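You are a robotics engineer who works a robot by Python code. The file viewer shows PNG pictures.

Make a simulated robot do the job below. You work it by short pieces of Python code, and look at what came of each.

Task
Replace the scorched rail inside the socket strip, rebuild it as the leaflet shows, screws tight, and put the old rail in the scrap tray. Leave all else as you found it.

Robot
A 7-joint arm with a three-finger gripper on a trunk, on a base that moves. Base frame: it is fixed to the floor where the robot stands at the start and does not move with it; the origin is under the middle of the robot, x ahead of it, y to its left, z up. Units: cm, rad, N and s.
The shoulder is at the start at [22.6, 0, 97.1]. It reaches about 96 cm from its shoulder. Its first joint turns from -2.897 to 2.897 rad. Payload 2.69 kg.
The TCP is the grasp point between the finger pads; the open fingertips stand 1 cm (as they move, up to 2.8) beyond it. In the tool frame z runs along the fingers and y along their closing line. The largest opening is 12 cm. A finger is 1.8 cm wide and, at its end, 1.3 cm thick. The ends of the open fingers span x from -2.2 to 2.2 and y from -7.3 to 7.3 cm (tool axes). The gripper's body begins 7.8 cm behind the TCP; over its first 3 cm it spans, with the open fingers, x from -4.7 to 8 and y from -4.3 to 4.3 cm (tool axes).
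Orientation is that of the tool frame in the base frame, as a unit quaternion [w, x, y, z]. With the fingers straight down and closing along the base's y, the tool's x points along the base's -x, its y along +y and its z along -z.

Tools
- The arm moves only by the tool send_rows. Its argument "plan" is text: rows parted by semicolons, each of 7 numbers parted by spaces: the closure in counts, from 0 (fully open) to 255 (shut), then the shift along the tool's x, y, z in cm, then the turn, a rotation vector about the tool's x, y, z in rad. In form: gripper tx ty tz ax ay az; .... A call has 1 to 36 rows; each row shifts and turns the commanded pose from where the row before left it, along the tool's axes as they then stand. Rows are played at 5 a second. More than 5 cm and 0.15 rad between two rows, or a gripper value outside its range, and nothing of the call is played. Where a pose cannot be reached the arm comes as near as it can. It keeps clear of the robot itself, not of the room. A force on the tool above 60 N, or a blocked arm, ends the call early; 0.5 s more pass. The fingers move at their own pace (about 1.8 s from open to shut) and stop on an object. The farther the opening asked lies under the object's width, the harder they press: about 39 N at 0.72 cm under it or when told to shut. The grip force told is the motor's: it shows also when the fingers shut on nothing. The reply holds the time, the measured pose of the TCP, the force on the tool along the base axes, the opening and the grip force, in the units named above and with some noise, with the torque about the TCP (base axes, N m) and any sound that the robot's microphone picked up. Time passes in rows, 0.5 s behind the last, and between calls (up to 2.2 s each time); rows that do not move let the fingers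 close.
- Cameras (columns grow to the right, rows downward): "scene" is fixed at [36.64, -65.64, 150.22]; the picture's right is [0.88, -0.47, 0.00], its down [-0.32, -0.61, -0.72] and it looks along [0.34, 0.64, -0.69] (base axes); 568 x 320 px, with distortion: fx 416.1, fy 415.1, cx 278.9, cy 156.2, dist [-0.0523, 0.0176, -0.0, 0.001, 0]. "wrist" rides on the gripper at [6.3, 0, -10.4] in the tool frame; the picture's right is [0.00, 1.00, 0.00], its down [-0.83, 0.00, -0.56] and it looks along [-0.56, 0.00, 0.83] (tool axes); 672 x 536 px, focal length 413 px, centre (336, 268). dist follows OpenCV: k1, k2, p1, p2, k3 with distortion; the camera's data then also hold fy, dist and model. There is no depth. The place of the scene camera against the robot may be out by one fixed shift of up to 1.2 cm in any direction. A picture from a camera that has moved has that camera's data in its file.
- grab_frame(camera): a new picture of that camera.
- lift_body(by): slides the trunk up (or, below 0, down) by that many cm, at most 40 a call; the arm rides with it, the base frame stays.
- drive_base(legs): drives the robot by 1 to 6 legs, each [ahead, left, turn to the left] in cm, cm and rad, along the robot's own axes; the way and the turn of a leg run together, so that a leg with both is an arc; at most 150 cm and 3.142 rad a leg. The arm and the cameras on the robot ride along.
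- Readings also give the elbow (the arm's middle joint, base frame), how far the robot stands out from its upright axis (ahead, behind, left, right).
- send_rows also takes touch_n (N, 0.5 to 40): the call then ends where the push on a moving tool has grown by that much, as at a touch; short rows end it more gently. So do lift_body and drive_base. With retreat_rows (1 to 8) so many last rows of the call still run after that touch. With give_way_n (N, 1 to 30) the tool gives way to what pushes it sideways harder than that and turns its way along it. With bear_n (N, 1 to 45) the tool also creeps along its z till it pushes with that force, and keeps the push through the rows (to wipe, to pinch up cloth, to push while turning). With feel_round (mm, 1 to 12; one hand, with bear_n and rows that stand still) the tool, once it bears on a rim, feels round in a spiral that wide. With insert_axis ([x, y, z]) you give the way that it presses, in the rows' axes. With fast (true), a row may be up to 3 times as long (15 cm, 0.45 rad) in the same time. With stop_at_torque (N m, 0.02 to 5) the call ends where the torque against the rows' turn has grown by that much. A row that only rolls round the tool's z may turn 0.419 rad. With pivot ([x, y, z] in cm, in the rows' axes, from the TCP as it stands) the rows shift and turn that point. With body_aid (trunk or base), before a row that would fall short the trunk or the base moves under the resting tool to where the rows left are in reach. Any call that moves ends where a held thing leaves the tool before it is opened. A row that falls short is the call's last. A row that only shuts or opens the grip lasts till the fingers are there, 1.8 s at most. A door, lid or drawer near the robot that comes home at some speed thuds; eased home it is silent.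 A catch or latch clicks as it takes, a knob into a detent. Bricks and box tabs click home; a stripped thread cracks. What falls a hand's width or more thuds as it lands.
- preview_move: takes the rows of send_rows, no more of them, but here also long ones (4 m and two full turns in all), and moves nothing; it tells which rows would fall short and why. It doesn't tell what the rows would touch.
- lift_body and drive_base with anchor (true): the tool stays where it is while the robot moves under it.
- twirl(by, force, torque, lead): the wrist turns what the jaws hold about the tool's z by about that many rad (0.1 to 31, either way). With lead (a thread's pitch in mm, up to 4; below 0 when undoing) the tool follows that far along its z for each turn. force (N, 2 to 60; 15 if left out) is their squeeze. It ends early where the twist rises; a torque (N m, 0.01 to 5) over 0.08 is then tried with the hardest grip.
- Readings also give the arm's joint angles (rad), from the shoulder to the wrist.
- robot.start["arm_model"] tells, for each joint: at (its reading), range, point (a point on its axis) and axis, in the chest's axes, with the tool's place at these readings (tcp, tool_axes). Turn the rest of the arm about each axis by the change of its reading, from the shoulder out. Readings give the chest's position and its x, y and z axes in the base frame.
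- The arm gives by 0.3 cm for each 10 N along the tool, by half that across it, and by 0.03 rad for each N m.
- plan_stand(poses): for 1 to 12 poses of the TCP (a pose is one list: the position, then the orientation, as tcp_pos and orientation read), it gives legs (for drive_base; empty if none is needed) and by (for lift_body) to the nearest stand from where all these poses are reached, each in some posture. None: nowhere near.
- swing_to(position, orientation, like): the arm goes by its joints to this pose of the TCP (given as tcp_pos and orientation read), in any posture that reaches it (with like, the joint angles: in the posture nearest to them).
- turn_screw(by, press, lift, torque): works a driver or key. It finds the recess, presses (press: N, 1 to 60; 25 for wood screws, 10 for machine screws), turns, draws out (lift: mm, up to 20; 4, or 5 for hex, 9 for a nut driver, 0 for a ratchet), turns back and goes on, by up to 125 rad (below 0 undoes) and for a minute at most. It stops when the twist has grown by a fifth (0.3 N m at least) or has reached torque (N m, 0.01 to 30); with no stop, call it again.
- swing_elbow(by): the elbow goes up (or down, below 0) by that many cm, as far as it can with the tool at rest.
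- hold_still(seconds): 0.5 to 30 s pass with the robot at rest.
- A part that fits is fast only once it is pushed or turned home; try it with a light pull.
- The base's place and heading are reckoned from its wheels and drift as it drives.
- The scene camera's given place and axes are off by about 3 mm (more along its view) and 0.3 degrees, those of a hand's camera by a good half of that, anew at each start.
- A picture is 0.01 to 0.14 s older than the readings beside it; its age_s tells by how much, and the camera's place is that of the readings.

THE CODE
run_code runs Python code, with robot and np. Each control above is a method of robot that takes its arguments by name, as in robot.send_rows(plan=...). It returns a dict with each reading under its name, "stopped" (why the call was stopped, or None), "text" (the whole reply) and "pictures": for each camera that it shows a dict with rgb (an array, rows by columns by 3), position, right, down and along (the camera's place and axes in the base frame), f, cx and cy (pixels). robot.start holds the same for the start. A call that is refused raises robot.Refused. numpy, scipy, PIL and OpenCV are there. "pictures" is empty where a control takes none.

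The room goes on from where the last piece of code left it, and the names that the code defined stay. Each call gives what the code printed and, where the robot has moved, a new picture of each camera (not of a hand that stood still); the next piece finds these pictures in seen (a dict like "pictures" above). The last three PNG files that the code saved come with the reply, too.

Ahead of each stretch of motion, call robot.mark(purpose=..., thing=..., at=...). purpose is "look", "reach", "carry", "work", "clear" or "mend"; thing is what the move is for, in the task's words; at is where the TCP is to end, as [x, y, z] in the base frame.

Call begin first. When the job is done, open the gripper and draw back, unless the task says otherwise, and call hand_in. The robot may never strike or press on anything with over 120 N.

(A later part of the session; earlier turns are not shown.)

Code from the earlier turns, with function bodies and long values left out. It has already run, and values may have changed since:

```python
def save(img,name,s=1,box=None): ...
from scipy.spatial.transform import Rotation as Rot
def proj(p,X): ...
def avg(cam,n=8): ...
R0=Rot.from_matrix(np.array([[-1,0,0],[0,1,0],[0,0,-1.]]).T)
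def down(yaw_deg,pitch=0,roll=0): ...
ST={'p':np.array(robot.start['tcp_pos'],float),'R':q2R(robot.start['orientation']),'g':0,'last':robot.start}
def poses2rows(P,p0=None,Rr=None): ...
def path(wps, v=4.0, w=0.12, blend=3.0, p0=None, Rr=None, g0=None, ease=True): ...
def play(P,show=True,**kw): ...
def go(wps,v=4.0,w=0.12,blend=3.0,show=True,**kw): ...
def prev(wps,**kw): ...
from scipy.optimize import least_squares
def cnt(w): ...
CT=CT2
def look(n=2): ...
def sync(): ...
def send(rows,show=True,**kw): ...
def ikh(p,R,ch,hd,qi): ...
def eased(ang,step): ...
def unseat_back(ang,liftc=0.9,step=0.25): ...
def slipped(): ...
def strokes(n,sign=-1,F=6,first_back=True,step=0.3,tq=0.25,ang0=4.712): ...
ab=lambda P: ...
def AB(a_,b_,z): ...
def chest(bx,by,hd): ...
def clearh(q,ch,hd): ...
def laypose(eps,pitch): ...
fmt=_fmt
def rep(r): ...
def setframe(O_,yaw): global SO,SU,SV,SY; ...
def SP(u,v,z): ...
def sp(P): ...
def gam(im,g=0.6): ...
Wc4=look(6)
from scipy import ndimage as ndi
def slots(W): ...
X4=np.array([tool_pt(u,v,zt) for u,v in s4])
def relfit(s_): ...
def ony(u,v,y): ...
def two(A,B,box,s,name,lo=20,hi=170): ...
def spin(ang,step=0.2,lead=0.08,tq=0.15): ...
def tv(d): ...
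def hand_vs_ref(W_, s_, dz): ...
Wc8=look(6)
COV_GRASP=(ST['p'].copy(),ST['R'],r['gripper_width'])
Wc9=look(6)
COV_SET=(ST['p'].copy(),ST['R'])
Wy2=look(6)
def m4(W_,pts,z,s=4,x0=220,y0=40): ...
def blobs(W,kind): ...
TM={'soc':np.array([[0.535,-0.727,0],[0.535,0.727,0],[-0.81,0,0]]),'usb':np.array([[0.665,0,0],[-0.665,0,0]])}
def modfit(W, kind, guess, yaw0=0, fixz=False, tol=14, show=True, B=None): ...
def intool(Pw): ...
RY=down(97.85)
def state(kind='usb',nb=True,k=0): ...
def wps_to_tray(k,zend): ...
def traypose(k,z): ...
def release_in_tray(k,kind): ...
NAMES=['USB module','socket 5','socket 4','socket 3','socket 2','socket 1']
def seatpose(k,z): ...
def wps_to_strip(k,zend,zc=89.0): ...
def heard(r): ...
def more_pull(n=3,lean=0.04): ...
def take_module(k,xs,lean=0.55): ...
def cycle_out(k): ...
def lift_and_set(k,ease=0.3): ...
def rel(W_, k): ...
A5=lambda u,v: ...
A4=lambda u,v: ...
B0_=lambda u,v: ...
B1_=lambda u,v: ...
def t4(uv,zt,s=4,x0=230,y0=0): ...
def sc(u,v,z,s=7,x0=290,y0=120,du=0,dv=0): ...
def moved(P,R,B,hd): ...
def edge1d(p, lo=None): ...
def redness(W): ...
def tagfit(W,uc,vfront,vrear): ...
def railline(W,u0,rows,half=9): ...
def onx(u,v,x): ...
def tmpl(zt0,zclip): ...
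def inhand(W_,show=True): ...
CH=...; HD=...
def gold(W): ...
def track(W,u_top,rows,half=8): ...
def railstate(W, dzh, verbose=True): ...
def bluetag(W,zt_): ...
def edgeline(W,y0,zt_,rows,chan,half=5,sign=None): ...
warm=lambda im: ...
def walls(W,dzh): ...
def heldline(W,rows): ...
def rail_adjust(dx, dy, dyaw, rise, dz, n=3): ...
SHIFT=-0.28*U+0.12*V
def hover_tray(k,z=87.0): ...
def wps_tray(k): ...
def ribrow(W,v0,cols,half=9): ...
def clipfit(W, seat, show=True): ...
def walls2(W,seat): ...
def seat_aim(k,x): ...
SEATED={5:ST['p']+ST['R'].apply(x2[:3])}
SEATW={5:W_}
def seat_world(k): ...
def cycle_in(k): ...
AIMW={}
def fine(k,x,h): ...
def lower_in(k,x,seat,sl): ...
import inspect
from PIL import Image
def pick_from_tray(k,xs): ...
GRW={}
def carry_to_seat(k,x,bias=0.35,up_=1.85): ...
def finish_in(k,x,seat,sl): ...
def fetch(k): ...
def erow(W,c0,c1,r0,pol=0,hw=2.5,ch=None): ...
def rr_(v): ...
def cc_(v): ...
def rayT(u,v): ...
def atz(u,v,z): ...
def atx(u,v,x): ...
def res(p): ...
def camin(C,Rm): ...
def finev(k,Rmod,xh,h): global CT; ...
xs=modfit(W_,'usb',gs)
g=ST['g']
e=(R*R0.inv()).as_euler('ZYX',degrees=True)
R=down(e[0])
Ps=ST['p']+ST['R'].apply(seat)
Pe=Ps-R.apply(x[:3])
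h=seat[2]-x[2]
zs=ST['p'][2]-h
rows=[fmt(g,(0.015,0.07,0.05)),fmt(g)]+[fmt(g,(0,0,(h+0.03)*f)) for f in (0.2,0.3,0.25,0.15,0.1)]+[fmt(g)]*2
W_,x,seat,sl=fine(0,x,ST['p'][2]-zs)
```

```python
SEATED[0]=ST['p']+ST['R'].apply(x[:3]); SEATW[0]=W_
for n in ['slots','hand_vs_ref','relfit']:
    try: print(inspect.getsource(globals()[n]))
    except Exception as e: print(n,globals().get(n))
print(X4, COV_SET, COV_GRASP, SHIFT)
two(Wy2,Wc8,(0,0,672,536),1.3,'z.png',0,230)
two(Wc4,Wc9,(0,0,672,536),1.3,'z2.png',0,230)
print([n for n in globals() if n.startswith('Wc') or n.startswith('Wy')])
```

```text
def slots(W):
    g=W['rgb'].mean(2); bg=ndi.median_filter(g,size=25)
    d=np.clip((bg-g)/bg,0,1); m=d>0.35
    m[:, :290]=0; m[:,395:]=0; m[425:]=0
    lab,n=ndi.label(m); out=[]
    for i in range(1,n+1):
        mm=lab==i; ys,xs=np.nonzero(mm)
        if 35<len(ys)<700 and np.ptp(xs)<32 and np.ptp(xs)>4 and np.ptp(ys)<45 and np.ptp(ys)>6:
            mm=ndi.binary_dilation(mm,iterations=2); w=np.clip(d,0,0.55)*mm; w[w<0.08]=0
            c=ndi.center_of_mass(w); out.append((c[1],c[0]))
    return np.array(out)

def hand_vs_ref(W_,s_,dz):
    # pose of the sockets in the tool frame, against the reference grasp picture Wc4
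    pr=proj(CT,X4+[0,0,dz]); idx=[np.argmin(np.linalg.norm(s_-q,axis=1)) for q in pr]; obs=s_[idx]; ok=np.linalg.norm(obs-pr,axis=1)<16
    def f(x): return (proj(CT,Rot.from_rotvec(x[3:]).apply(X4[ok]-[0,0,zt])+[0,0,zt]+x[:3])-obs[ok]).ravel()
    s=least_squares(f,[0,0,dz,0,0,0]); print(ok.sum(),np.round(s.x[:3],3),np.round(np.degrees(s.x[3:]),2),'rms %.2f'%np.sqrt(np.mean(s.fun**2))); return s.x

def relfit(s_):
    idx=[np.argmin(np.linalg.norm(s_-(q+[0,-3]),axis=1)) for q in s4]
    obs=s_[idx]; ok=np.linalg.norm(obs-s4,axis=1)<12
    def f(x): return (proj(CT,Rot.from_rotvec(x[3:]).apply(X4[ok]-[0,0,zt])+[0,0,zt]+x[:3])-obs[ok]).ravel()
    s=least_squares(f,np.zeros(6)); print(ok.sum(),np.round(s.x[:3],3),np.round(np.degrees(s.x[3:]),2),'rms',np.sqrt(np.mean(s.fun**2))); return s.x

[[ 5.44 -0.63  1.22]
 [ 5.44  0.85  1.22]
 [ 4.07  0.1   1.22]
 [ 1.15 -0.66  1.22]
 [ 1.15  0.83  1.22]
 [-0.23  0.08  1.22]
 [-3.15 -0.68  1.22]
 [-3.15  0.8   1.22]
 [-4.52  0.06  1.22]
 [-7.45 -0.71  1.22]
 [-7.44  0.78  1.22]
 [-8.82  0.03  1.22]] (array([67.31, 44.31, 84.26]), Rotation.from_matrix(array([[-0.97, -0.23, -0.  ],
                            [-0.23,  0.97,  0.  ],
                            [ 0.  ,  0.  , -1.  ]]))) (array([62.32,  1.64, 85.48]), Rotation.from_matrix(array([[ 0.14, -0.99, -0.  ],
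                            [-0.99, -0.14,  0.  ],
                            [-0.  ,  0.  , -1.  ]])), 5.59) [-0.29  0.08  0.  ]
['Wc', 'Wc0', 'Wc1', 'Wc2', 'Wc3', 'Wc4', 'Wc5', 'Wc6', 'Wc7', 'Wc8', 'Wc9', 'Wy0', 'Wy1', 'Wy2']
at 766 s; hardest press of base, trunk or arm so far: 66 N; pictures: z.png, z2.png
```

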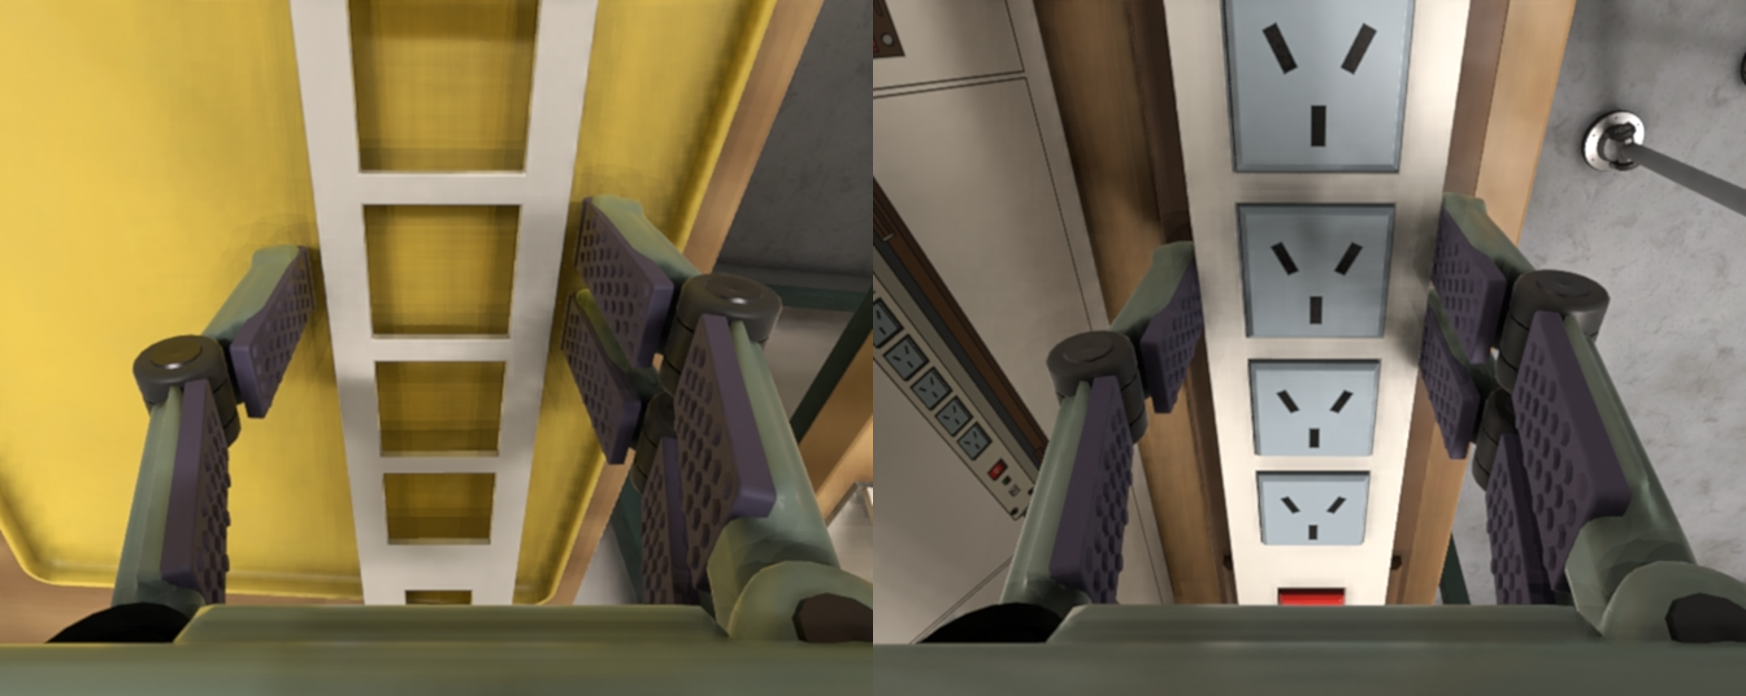

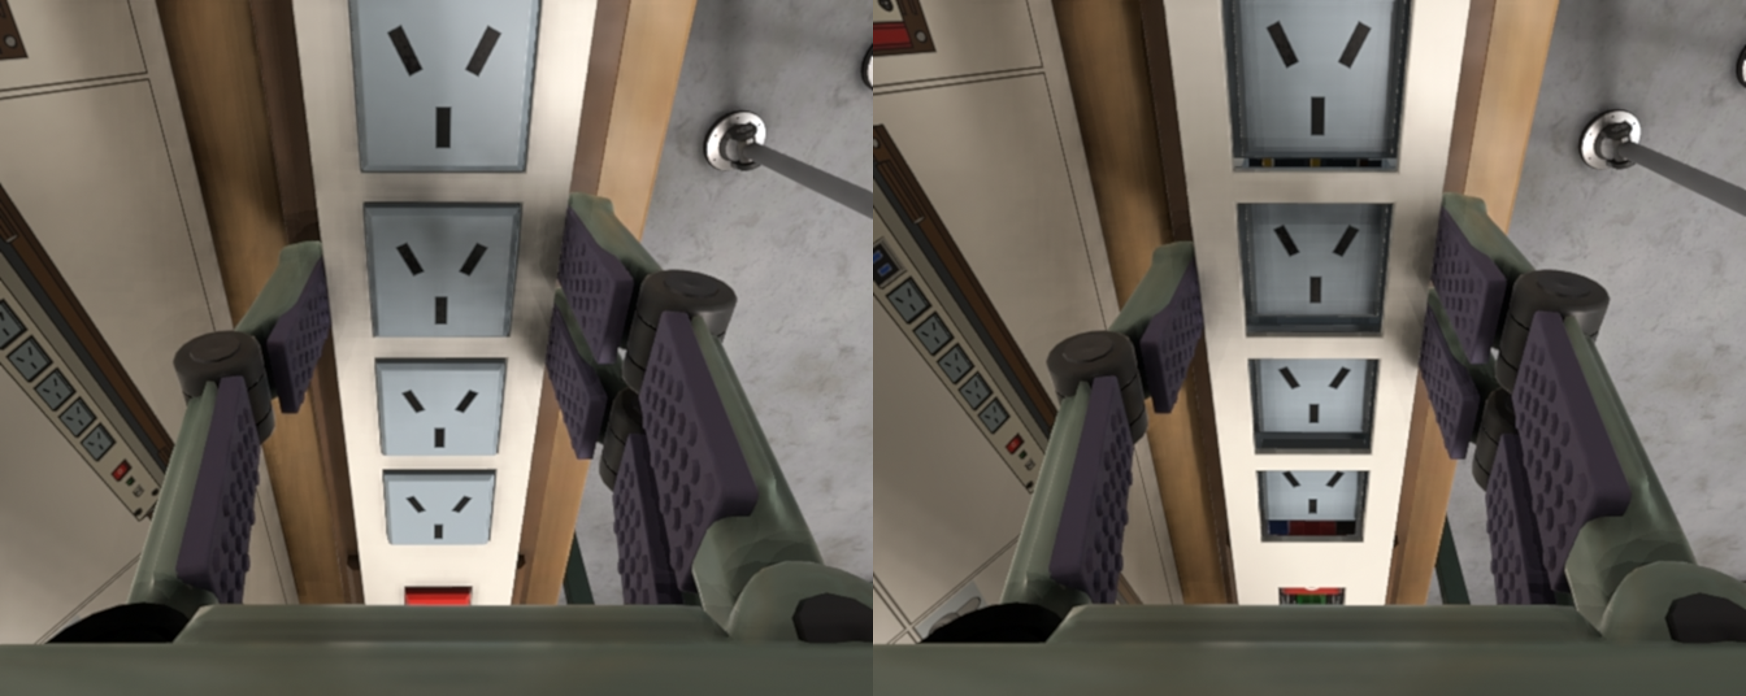

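```python
def edgepts(M):
    # M: half width of top, half window (x,y), pitch; origin at the middle of socket 3's window
    hw,wx,wy,pt=M; P=[];N=[]
    for j in (1,0,-1,-2):
        c=j*pt
        for t in np.linspace(-0.7,0.7,5):
            P+= [(c+t*wx,-wy,0),(c+t*wx,wy,0),(c+wx,t*wy,0),(c-wx,t*wy,0)]
            N+= [(0,1,0),(0,-1,0),(1,0,0),(-1,0,0)]; N[-4]=(0,1,0); N[-3]=(0,-1,0); N[-2]=(-1,0,0); N[-1]=(1,0,0)
    for x_ in list(np.linspace(3.2,6,6))+list(np.linspace(-12,-5,8)):
        P+=[(x_,-hw,0),(x_,hw,0)]; N+=[(0,-1,0),(0,1,0)]
    return np.array(P,float),np.array(N,float)   # N points from white to not white
def covfit(W,x0,M=None,free=False,rng=(8,4,2.5),show=True,feat=None,draw=None):
    im=W['rgb']; f=im.min(2) if feat is None else feat(im); f=ndi.gaussian_filter(f,0.5)
    M=np.array(CM if M is None else M,float); x=np.array(x0,float)
    def X(x,P): return Rot.from_rotvec(x[3:6]).apply(P)+x[:3]
    for R_ in rng:
        P,N=edgepts(M); u=proj(CT,X(x,P)); n=proj(CT,X(x,P+0.05*N))-u
        T_=np.cross(N,[0,0,1]); tt=proj(CT,X(x,P+0.05*T_))-u; tt/=np.linalg.norm(tt,axis=1)[:,None]
        n=n-(n*tt).sum(1)[:,None]*tt; n/=np.linalg.norm(n,axis=1)[:,None]
        ts=np.arange(-R_,R_+0.01,0.25); pp=u[:,None]+ts[None,:,None]*n[:,None]
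        v=np.mean([ndi.map_coordinates(f,[(pp+o*tt[:,None])[...,1],(pp+o*tt[:,None])[...,0]],order=1,mode='nearest') for o in (-2,-1,0,1,2)],0)
        d=-np.gradient(v,axis=1); i=d.argmax(1); ok=(u[:,1]>6)&(u[:,1]<460)&(d.max(1)>1.5)&(i>0)&(i<len(ts)-1)
        tq=np.array([ (lambda w,t:(w*t).sum()/(w.sum()+1e-9))(np.clip(d[k,max(i[k]-4,0):i[k]+5],0,None),ts[max(i[k]-4,0):i[k]+5]) for k in range(len(P))])
        ob=u+tq[:,None]*n
        def res(p):
            Mm=M.copy()
            if free: Mm[:3]=p[6:9]
            P2,_=edgepts(Mm); return ((proj(CT,X(p,P2))-ob)*n).sum(1)[ok]
        s=least_squares(res,np.r_[x,M[:3]] if free else x,loss='soft_l1',f_scale=0.3); x=s.x[:6]
        if free: M[:3]=s.x[6:9]
    if show: print('cover',np.round(x[:3],3),np.round(np.degrees(x[3:]),2),'n',ok.sum(),'med %.2f'%np.median(np.abs(s.fun)),np.round(M,3) if free else '')
    if draw:
        I=Image.fromarray(np.clip(im,0,255).astype(np.uint8)).resize((1344,1072),Image.BICUBIC); from PIL import ImageDraw; D=ImageDraw.Draw(I)
        for q in proj(CT,X(x,edgepts(M)[0])): D.ellipse([2*q[0]+1-1.5,2*q[1]+1-1.5,2*q[0]+1+1.5,2*q[1]+1+1.5],fill=(255,0,0))
        I.save(draw)
    return (x,M) if free else x
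CM=[2.8,1.72,1.72,4.21]
xc,CM2=covfit(Wy2,[0.65,0.08,1.2,0,0,0],free=True,draw='z.png')
CM=CM2
for W in (Wc4,Wc8,Wc9): covfit(W,xc,feat=lambda im:im[:,:,0],rng=(3,2))
for W in (Wc4,Wc8,Wc9):
    B=blobs(W,'soc'); print([np.round(modfit(W,'soc',[0.7+4.21*j,0.08,2.0 if W is Wc9 else 1.0],show=False,B=B),3) for j in (1,0,-1)])
```

```text
cover [0.7  0.07 1.2 ] [ 0.21 -0.13  0.2 ] n 97 med 0.17 [2.8  1.76 1.73 4.21]
cover [0.71 0.07 1.3 ] [-0.98 -0.66  0.3 ] n 83 med 0.58 
cover [0.71 0.07 1.25] [-1.04 -0.46  0.16] n 82 med 0.39 
cover [0.71 0.08 1.28] [ 0.02 -0.02  0.16] n 95 med 0.20 
[array([4.92, 0.1 , 0.99, 0.01]), array([0.72, 0.08, 0.98, 0.  ]), array([-3.5 ,  0.06,  1.  ,  0.  ])]
[array([4.97, 0.14, 0.91, 0.  ]), array([0.77, 0.12, 0.9 , 0.  ]), array([-3.45,  0.1 ,  0.92,  0.01])]
[array([4.94, 0.15, 2.04, 0.  ]), array([0.67, 0.13, 2.16, 0.  ]), array([-3.44,  0.1 ,  1.99,  0.01])]
at 766 s; hardest press of base, trunk or arm so far: 66 N; pictures: z.png
```

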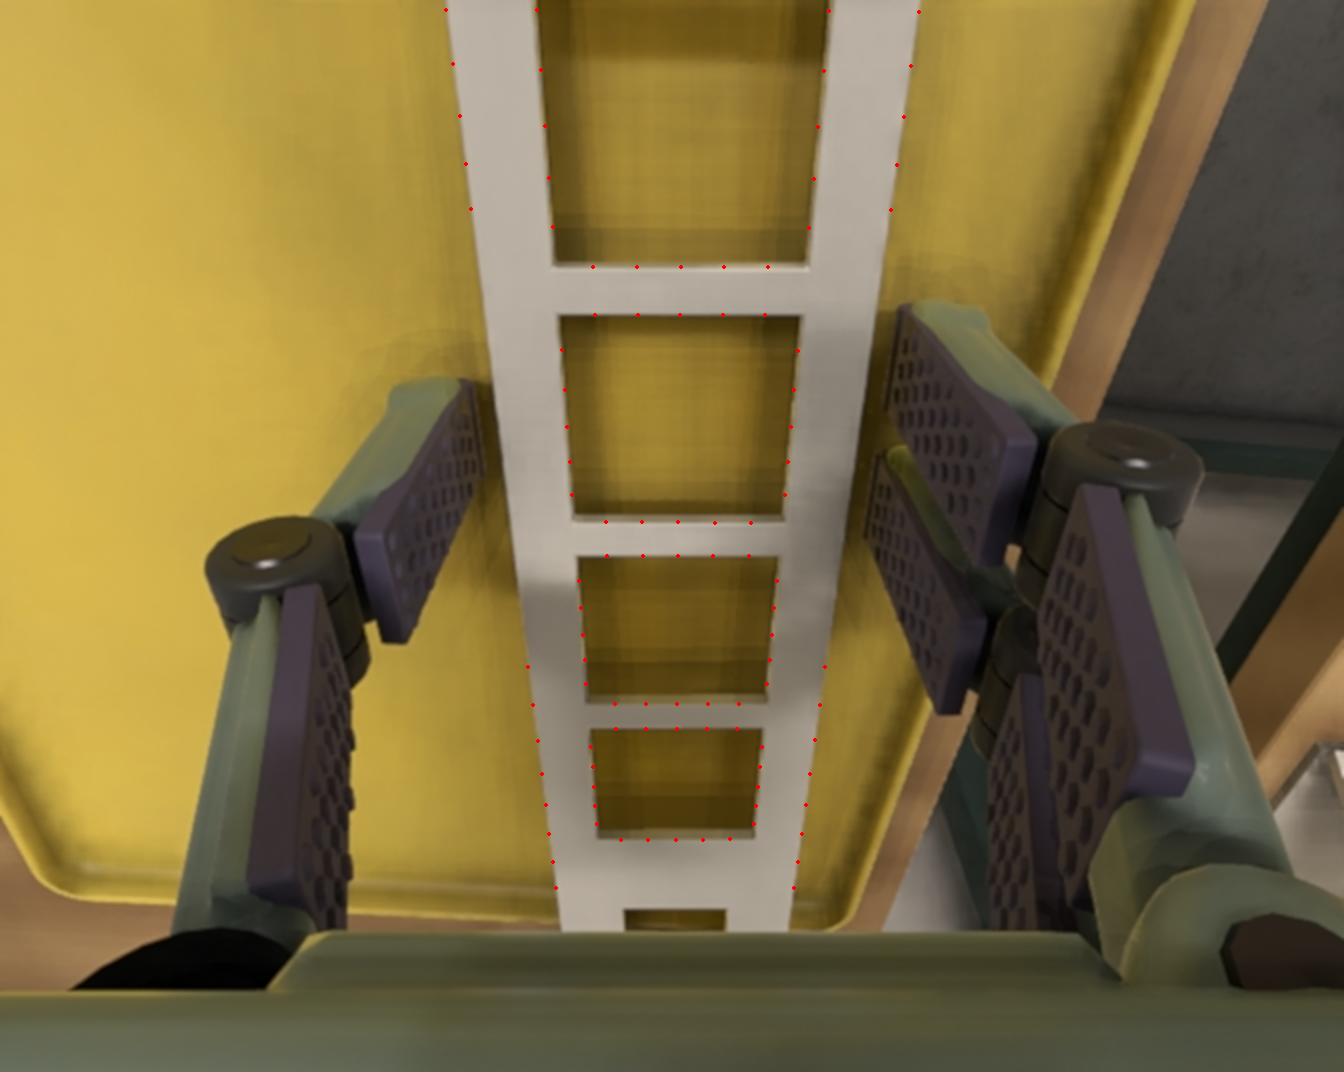

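```python
_ep=edgepts
def edgepts(M):
    P,N=_ep(M); keep=~(N[:,0]>0.5); return P[keep],N[keep]
CM=[2.8,1.73,1.73,4.21]
XCREF=covfit(Wy2,xc); covfit(Wc9,xc,feat=lambda im:im[:,:,0],rng=(3,2)); covfit(Wc8,xc,feat=lambda im:im[:,:,0],rng=(3,2))
Pc=COV_SET[0]+SHIFT; Rc=COV_SET[1]; print(ab(Pc),(Rc*R0.inv()).as_euler('ZYX',degrees=True))
p0=ST['p']; go_=cnt(6.6)
wcov=[(np.r_[p0[:2],89.0],RY,go_),(AB(62.3,12,89.3),down(70),go_),(AB(67.5,28,88.8),down(28),go_),(np.r_[Pc[:2],87.6],down(13),go_),(np.r_[Pc[:2],86.6],down(13),go_)]
q=np.array(ST['last']['joint angles'])
for p,R,g_ in wcov:
    o=ikh(p,R,CH,HD,q); print(o); q=o[0] if isinstance(o,tuple) else o
prev(wcov)
```

```text
cover [0.74 0.07 1.19] [-0.12 -0.07  0.19] n 77 med 0.22 
cover [0.76 0.08 1.26] [-0.05 -0.06  0.16] n 74 med 0.14 
cover [0.78 0.06 1.24] [-0.97 -0.08  0.15] n 64 med 0.35 
[72.11 35.52 84.26] [13.05  0.06  0.22]
(array([-0.1 ,  1.86,  1.47,  2.15,  1.27,  1.49, -0.02]), np.float64(0.0))
(array([-0.99,  1.66,  1.33,  2.26,  1.35,  1.69,  1.23]), np.float64(0.0))
(array([-1.07,  1.65,  1.4 ,  1.86,  1.45,  1.71,  2.45]), np.float64(0.0))
(array([-0.96,  1.62,  1.43,  1.54,  1.53,  1.72,  2.94]), np.float64(0.0))
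(array([-0.97,  1.6 ,  1.43,  1.54,  1.55,  1.71,  2.94]), np.float64(0.0))
19 rows
every row is in reach
at 766 s; hardest press of base, trunk or arm so far: 66 N; pictures: scene, wrist
```

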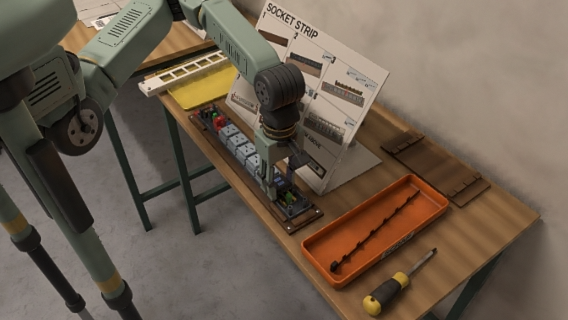

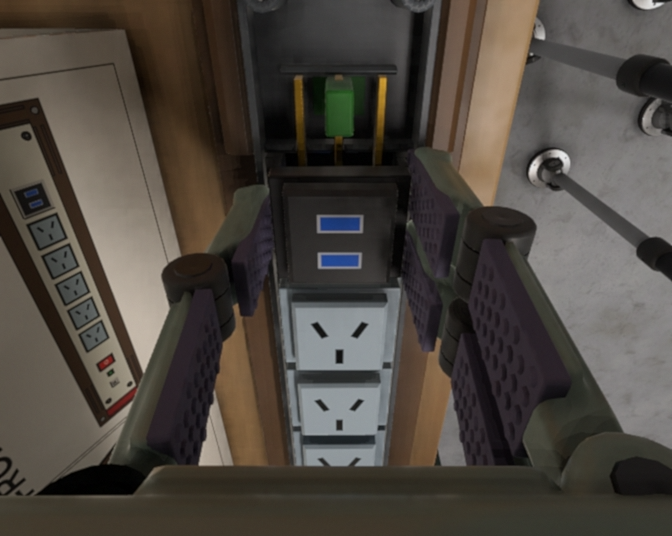

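```python
robot.mark(purpose='clear',thing=NAMES[0],at=list(map(float,ST['p']+[0,0,3.7])))
send([fmt(cnt(5.3))],show=False); ST['g']=cnt(5.3)
robot.mark(purpose='reach',thing='cover of the socket strip',at=list(map(float,Pc)))
wcov[0]=(wcov[0][0],RY,cnt(5.6))
r=go(wcov,v=4.5,w=0.14,blend=2.2,show=False); sync(); rep(r)
W_=look(5); Wk0=W_
gs=intool(Pc+Rc.apply(XCREF[:3])); print(gs)
xc=covfit(W_,np.r_[gs,0,0,0],rng=(12,6,3,2),draw='z.png')
```

```text
t 770.3 ab [72.16 35.5  86.75] ypr [13.1   0.14  0.01] F [ 0.2 -0.8 -0.8] T [0.03, 0.05, -0.01] w 6.56 gf 0.1 q [-0.97  1.64  1.54  1.68  2.94] 
[0.77 0.11 3.67]
cover [0.75 0.02 3.72] [-0.06 -0.16  0.06] n 77 med 0.15
at 770 s; hardest press of base, trunk or arm so far: 66 N; pictures: scene, wrist, z.png
```

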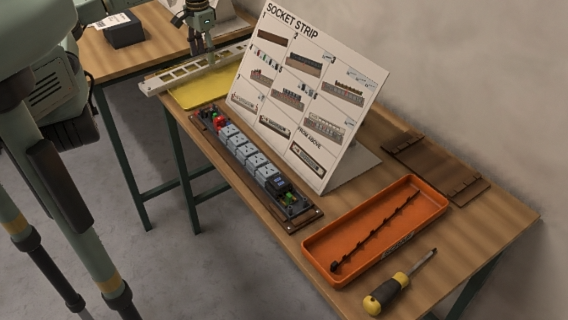

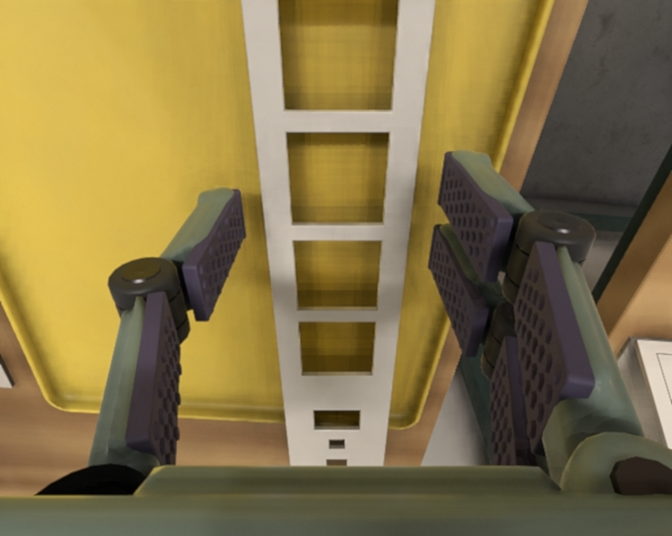

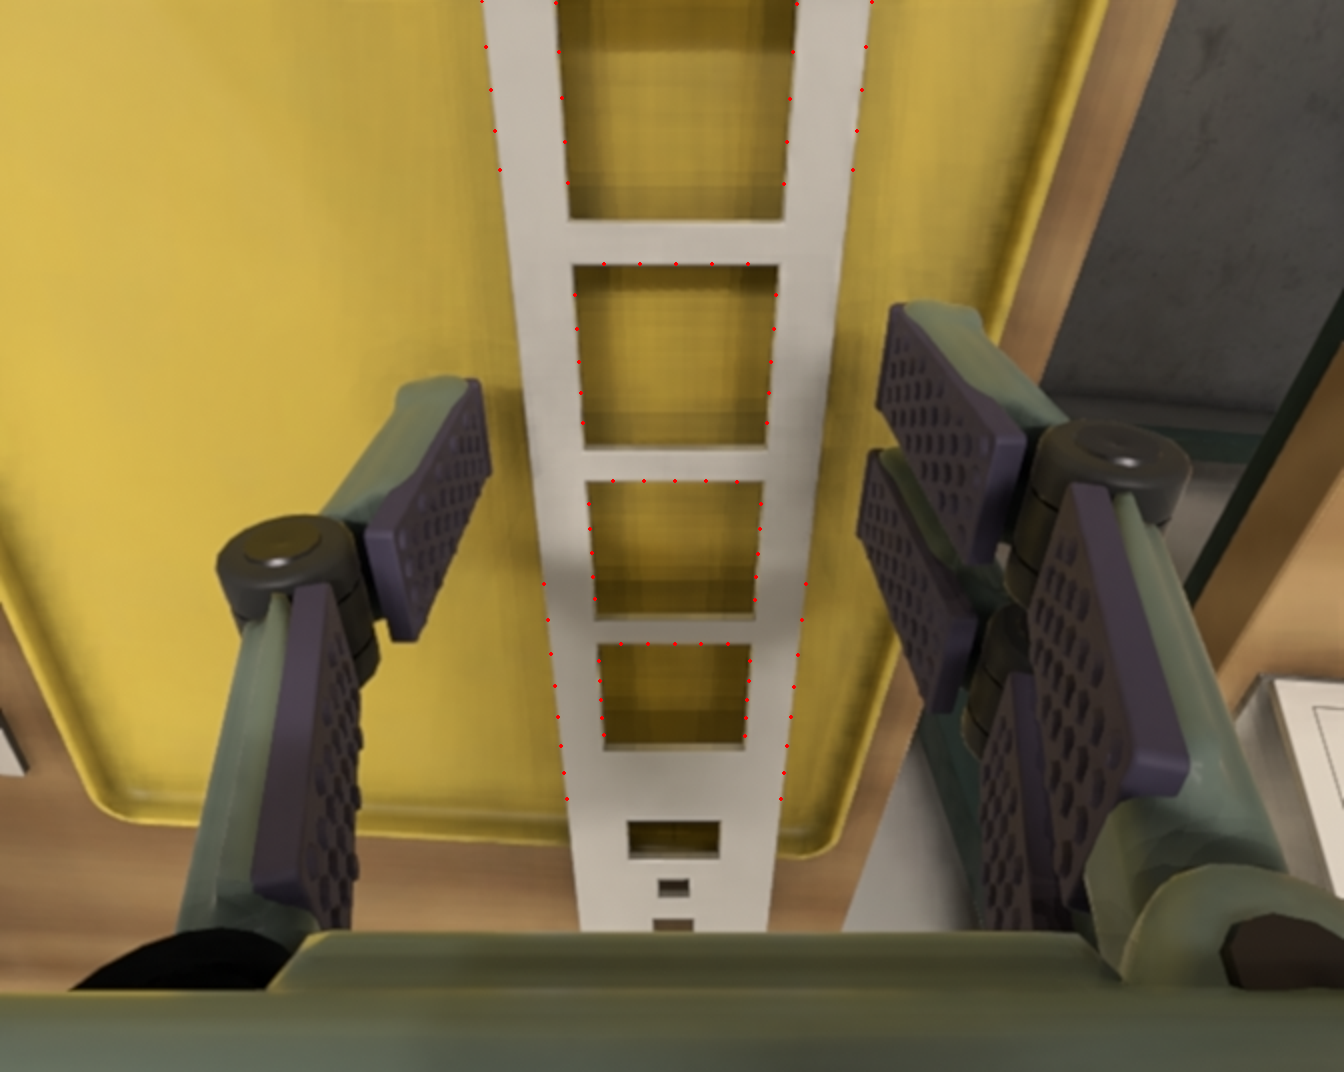

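```python
Pm=ST['p']+ST['R'].apply(xc[:3]); R=ST['R']*Rot.from_rotvec([0,0,xc[5]-0.002]); e=(R*R0.inv()).as_euler('ZYX',degrees=True); R=down(e[0]); print(e)
pg=Pm-R.apply([0.75,0.08,1.1]); g=cnt(5.1)
r=send(poses2rows([(pg+[0,0,1.2],R,go_),(pg+[0,0,0.35],R,go_),(pg,R,go_)])+[fmt(g)]*2,touch_n=6); ST['g']=g
Wk1=look(5); xc=covfit(Wk1,[0.75,0.08,1.1,0,0,0],rng=(6,3,2))
```

```text
[13.16  0.14  0.01]
t 772.7 ab [72.23 35.48 84.18] ypr [13.2  -0.05  0.13] F [ 0.01 -0.08 -0.13] T [-0.03, 0.02, 0.07] w 5.59 gf 22.3 q [-0.97  1.61  1.55  1.64  2.93] 
cover [0.75 0.08 1.15] [ 0.06 -0.14  0.11] n 75 med 0.20
at 773 s; hardest press of base, trunk or arm so far: 66 N; pictures: scene, wrist
```

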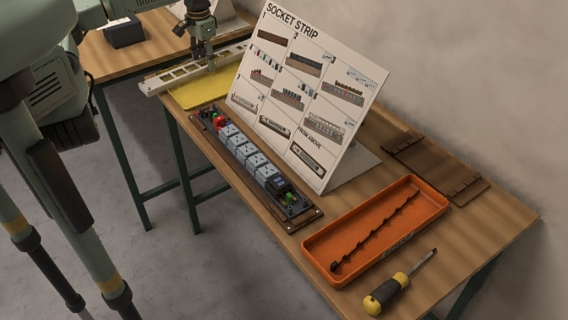

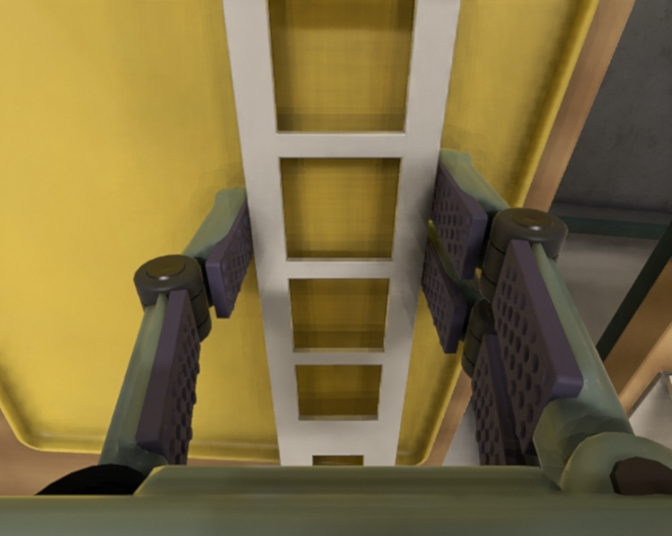

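```python
Pseat=SEATED[3].copy(); Pseat[2]=84.3; Rs=down(98.0); Pt_=Pseat-Rs.apply(xc[:3]); print(ab(Pt_))
p0=ST['p']
wc=[(np.r_[p0[:2],89.0],None,None),(AB(65.5,28,89.8),down(57),None),(AB(61.8,11,89.8),Rs,None),(np.r_[Pt_[:2],89.6],Rs,None),(Pt_+[0,0,2.8],Rs,None),(Pt_+[0,0,2.0],Rs,None)]
PP=path(wc,v=3.0,w=0.10,blend=2.0)
LB0,LB1,LT0=np.array([66.9,24.9,80.5])+SHIFT,np.array([72,-17,80.5])+SHIFT,np.array([82,26.6,106.6])+SHIFT
Lp=np.array([LB0+(LB1-LB0)*a_+(LT0-LB0)*b_ for a_ in np.linspace(0,1,60) for b_ in np.linspace(0,0.6,40)])
Cp=np.array([(x_,y_,z_) for x_ in np.linspace(-21.6,21.6,44) for y_ in (-2.8,2.9) for z_ in (1.1,3.0)])
from scipy.spatial import cKDTree
KT=cKDTree(Lp); d=[KT.query(p+R.apply(Cp))[0].min() for p,R,g_ in PP]; print(len(PP),np.round(d,1))
if min(d)>1.5:
    robot.mark(purpose='carry',thing='cover of the socket strip',at=list(map(float,Pt_)))
    r=play(PP,show=False); sync(); rep(r)
    Wk2=look(6); xc=covfit(Wk2,xc,rng=(4,2),feat=lambda im:im[:,:,0],draw='z.png')
```

```text
[61.91 -6.19 85.45]
25 [16.1 16.2 15.4 14.3 13.3 12.3 11.4 10.7 10.1  9.4  8.3  7.2  6.5  6.1  6.   6.3  6.8  6.8  6.7  6.7  6.6  6.6  6.6  6.   5.5]
t 778.2 ab [61.66 -6.21 87.32] ypr [98.02 -0.12 -0.06] F [ 0.   0.5 -0.6] T [0.0, -0.02, 0.01] w 5.59 gf 22.2 q [-0.54  1.91  2.33  1.41  0.25] 
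cover [0.77 0.09 1.12] [ 0.32 -0.15  0.08] n 74 med 0.18
at 778 s; hardest press of base, trunk or arm so far: 66 N; pictures: scene, wrist, z.png
```

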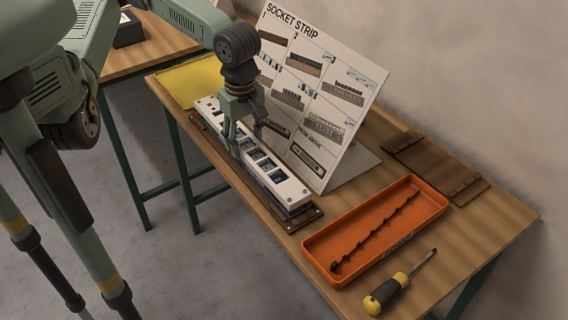

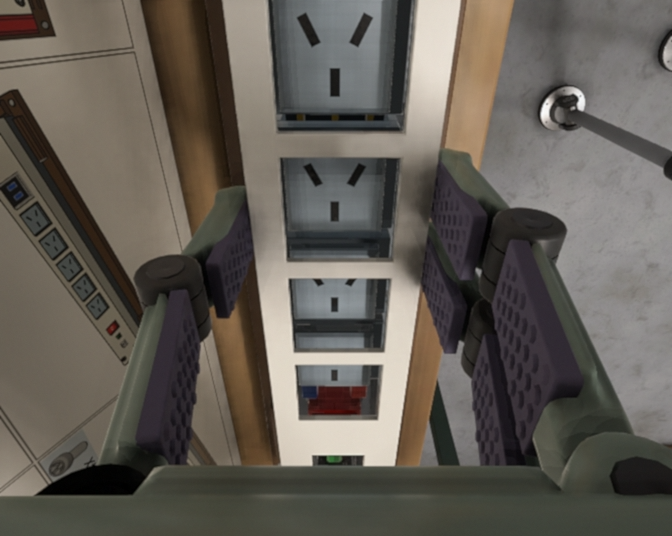

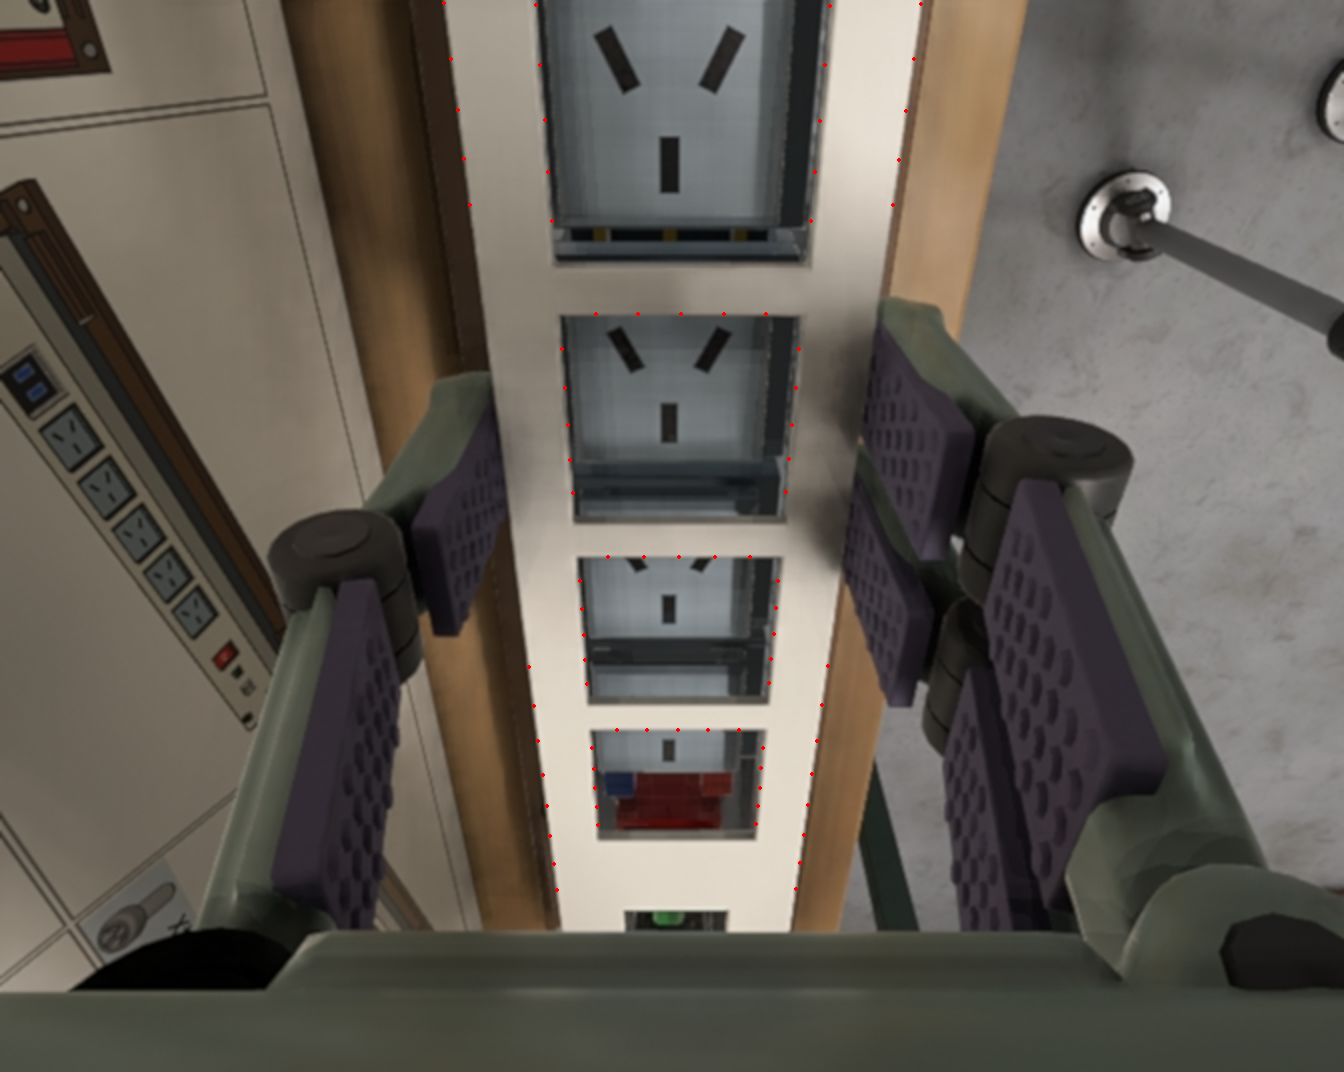

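```python
def slotc(W,q,hw,hh):
    g=W['rgb'].mean(2)
    for it in range(3):
        r0,r1,c0,c1=int(round(q[1]-hh)),int(round(q[1]+hh))+1,int(round(q[0]-hw)),int(round(q[0]+hw))+1
        p=g[max(r0,0):r1,c0:c1]; bg=np.percentile(p,70); lo=np.percentile(p,4); d=np.clip((bg-p)/(bg-lo+1e-6),0,1); d[d<0.2]=0; d=np.clip(d/0.8,0,1)
        lab,n=ndi.label(d>0.5)
        if n==0: return None
        cs=ndi.center_of_mass(d,lab,range(1,n+1)); j=np.argmin([np.hypot(c[0]+max(r0,0)-q[1],c[1]+c0-q[0])+(1e3 if (lab==i+1).sum()<8 else 0) for i,c in enumerate(cs)])
        mm=ndi.binary_dilation(lab==j+1,iterations=2); c=ndi.center_of_mass(d*mm); q=np.array([c[1]+c0,c[0]+max(r0,0)])
    return q
def rowfit(W,x0,use,tilt=False,show=True):
    P=np.array([TM['soc'][i]+[4.21*j,0,0] for j,i in use]); x0=np.array(x0,float)
    pr=proj(CT,Rot.from_rotvec(x0[3:]).apply(P)+x0[:3]); obs=[]
    for (j,i),q in zip(use,pr):
        sc={1:1.0,0:0.8,-1:0.6,-2:0.5}[j]; obs.append(slotc(W,q,(16 if i<2 else 12)*sc,21*sc))
    obs=np.array(obs); wt=3 if tilt else 300
    s=least_squares(lambda x:np.r_[(proj(CT,Rot.from_rotvec(x[3:]).apply(P)+x[:3])-obs).ravel(),wt*3*(x[3]-x0[3]),wt*(x[4]-x0[4])],x0)
    if show: print('row',np.round(s.x[:3],3),np.round(np.degrees(s.x[3:]),2),'rms %.2f'%np.sqrt(np.mean(s.fun[:-2]**2)))
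    return s.x
use=[(1,0),(1,1),(1,2),(0,0),(0,1),(0,2),(-1,2),(-2,2)]
xr=rowfit(Wk2,[0.77,-0.1,2.85,0,0,0],use); rowfit(Wk2,xr,use,True)
for W,z in ((Wc4,1.0),(Wc8,0.9),(Wc9,2.0)): rowfit(W,[0.75,0.1,z,0,0,0],use,True)
print(xc[:3],np.degrees(xc[3:]))
```

```text
row [ 0.78 -0.09  2.85] [ 0.   -0.04  0.16] rms 0.37
row [ 0.78 -0.09  2.88] [ 0.6  -0.32  0.17] rms 0.35
row [0.71 0.08 1.01] [ 0.14 -0.1   0.32] rms 0.09
row [0.75 0.12 0.95] [-0.09 -0.11  0.28] rms 0.11
row [0.73 0.12 2.06] [ 0.05 -0.27  0.29] rms 0.20
[0.77 0.09 1.12] [ 0.32 -0.15  0.08]
at 778 s; hardest press of base, trunk or arm so far: 66 N; pictures: none, as the robot has not moved
```

```python
g=ST['g']; h=xr[2]+0.2-1.15; print(h)
rows=[fmt(g,(0.01,-0.16,0.1)),fmt(g,(0,0,0.4)),fmt(g,(0,0,h-1.4))]+[fmt(g)]*2
r=send(rows,touch_n=3)
Wk3=look(6); xc=covfit(Wk3,xc,rng=(4,2),feat=lambda im:im[:,:,0]); xr=rowfit(Wk3,[0.77,0.08,1.85,0,0,0],use,True)
```

```text
1.8950494307035362
t 779.5 ab [61.83 -6.18 86.25] ypr [97.97 -0.22 -0.05] F [ 0.61  0.05 -1.15] T [0.03, 0.0, 0.0] w 5.59 gf 22.7 q [-0.53  1.9   2.33  1.39  0.25] 
cover [0.78 0.09 1.11] [ 0.32 -0.11  0.11] n 77 med 0.18 
row [0.8  0.06 1.76] [ 0.27 -0.08  0.19] rms 0.17
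at 780 s; hardest press of base, trunk or arm so far: 66 N; pictures: scene, wrist
```

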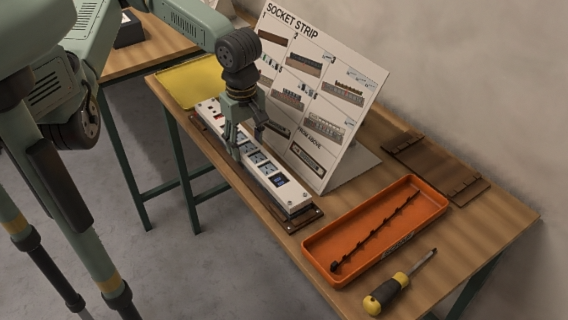

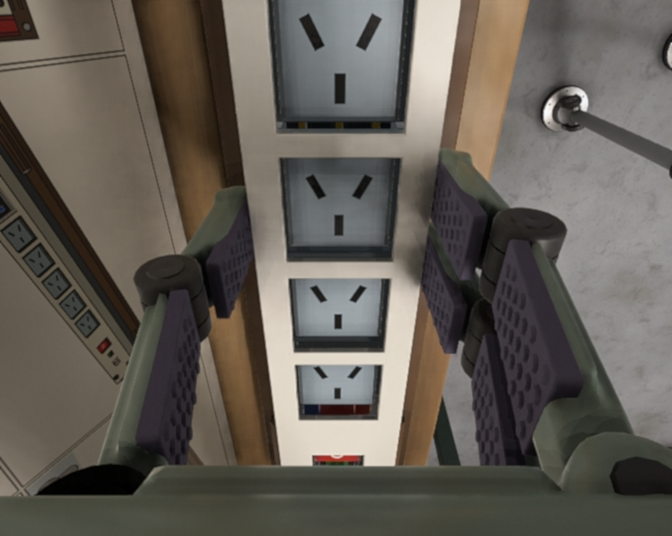

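```python
rows=[fmt(g,(0.03,-0.03,0.1))]+[fmt(g,(0,0,d_)) for d_ in (0.2,0.2,0.2,0.15,0.1,0.1)]+[fmt(g)]*2
r=send(rows,touch_n=5)
Wk4=look(6); xc=covfit(Wk4,xc,rng=(4,2),feat=lambda im:im[:,:,0]); xr=rowfit(Wk4,[0.77,0.08,1.0,0,0,0],use,True)
S_=avg('scene',6); save(S_['rgb'],'z.png',6,(180,85,335,245))
```

```text
t 781.5 ab [61.88 -6.26 85.3 ] ypr [98.01 -0.1  -0.02] F [ 0.22  0.23 -0.24] T [-0.07, 0.01, -0.02] w 5.59 gf 22.1 q [-0.52  1.89  2.33  1.38  0.24] 
cover [0.86 0.12 0.92] [0.08 0.78 0.31] n 70 med 0.61 
row [0.74 0.13 0.81] [-0.04 -0.15  0.14] rms 0.11
at 782 s; hardest press of base, trunk or arm so far: 66 N; pictures: scene, wrist, z.png
```

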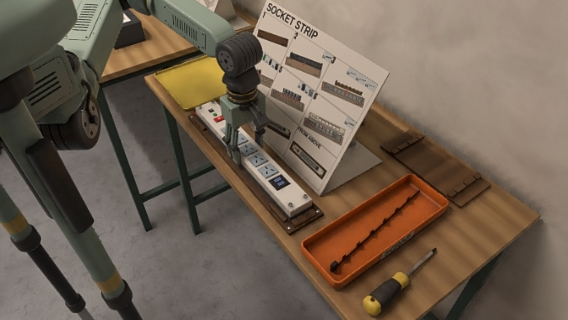

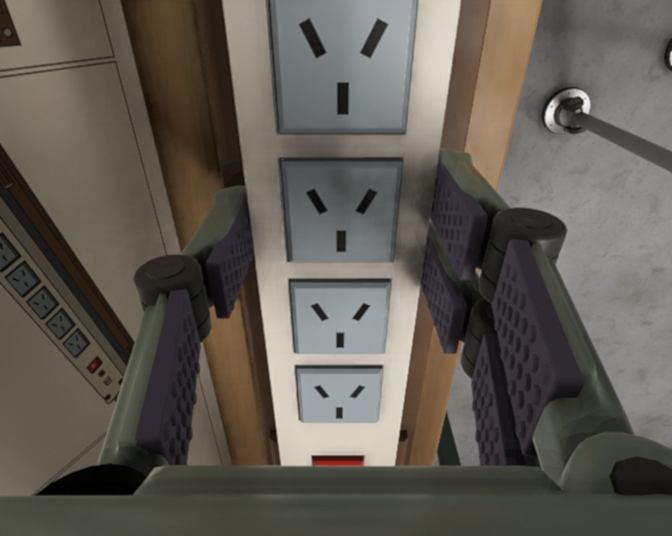

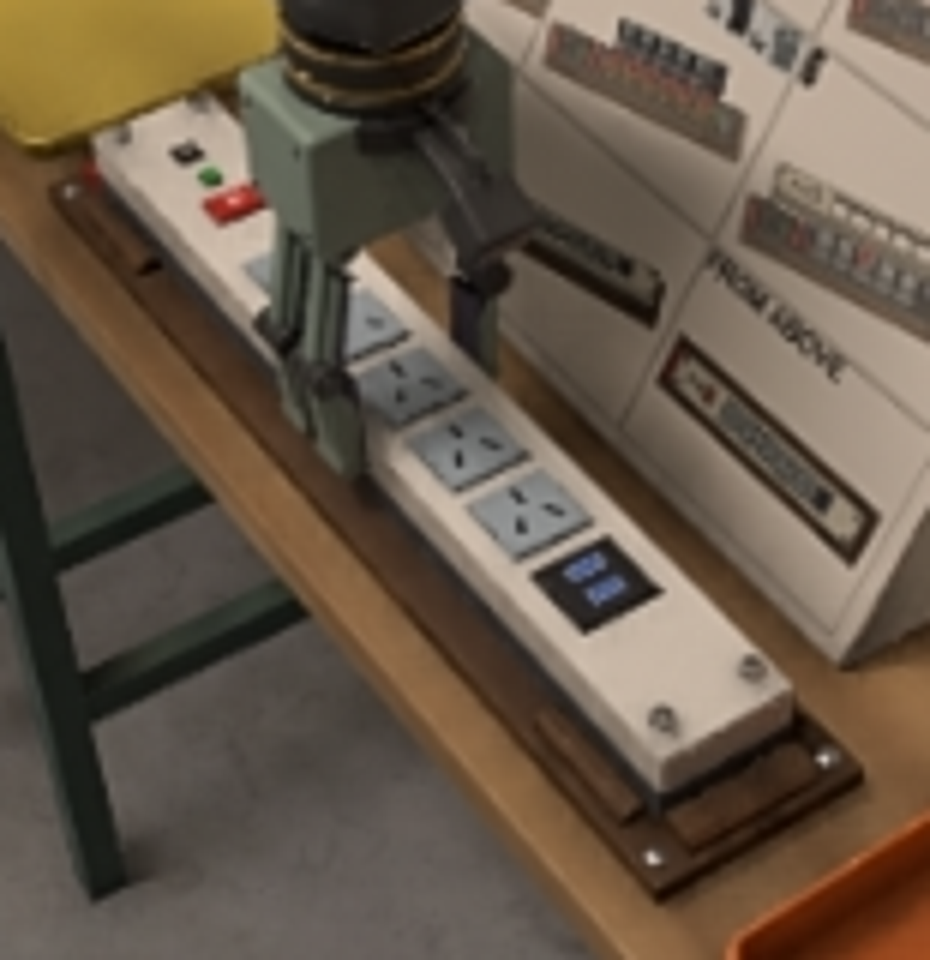

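```python
r=send([fmt(g,(0,0,0.1)),fmt(g,(0,0,0.08)),fmt(g),fmt(g),fmt(g)],touch_n=6)
Wk5=look(6); xr=rowfit(Wk5,[0.77,0.08,0.8,0,0,0],use,True)
two(Wc8,Wk5,(230,0,450,470),3,'z.png',0,230)
```

```text
t 782.7 ab [61.88 -6.28 85.34] ypr [98.02 -0.07  0.21] F [0.19 0.7  5.65] T [-0.09, 0.11, 0.0] w 5.59 gf 22.4 q [-0.52  1.89  2.33  1.38  0.24] 
row [0.74 0.13 0.81] [ 0.07 -0.12  0.14] rms 0.08
at 783 s; hardest press of base, trunk or arm so far: 66 N; pictures: scene, wrist, z.png
```

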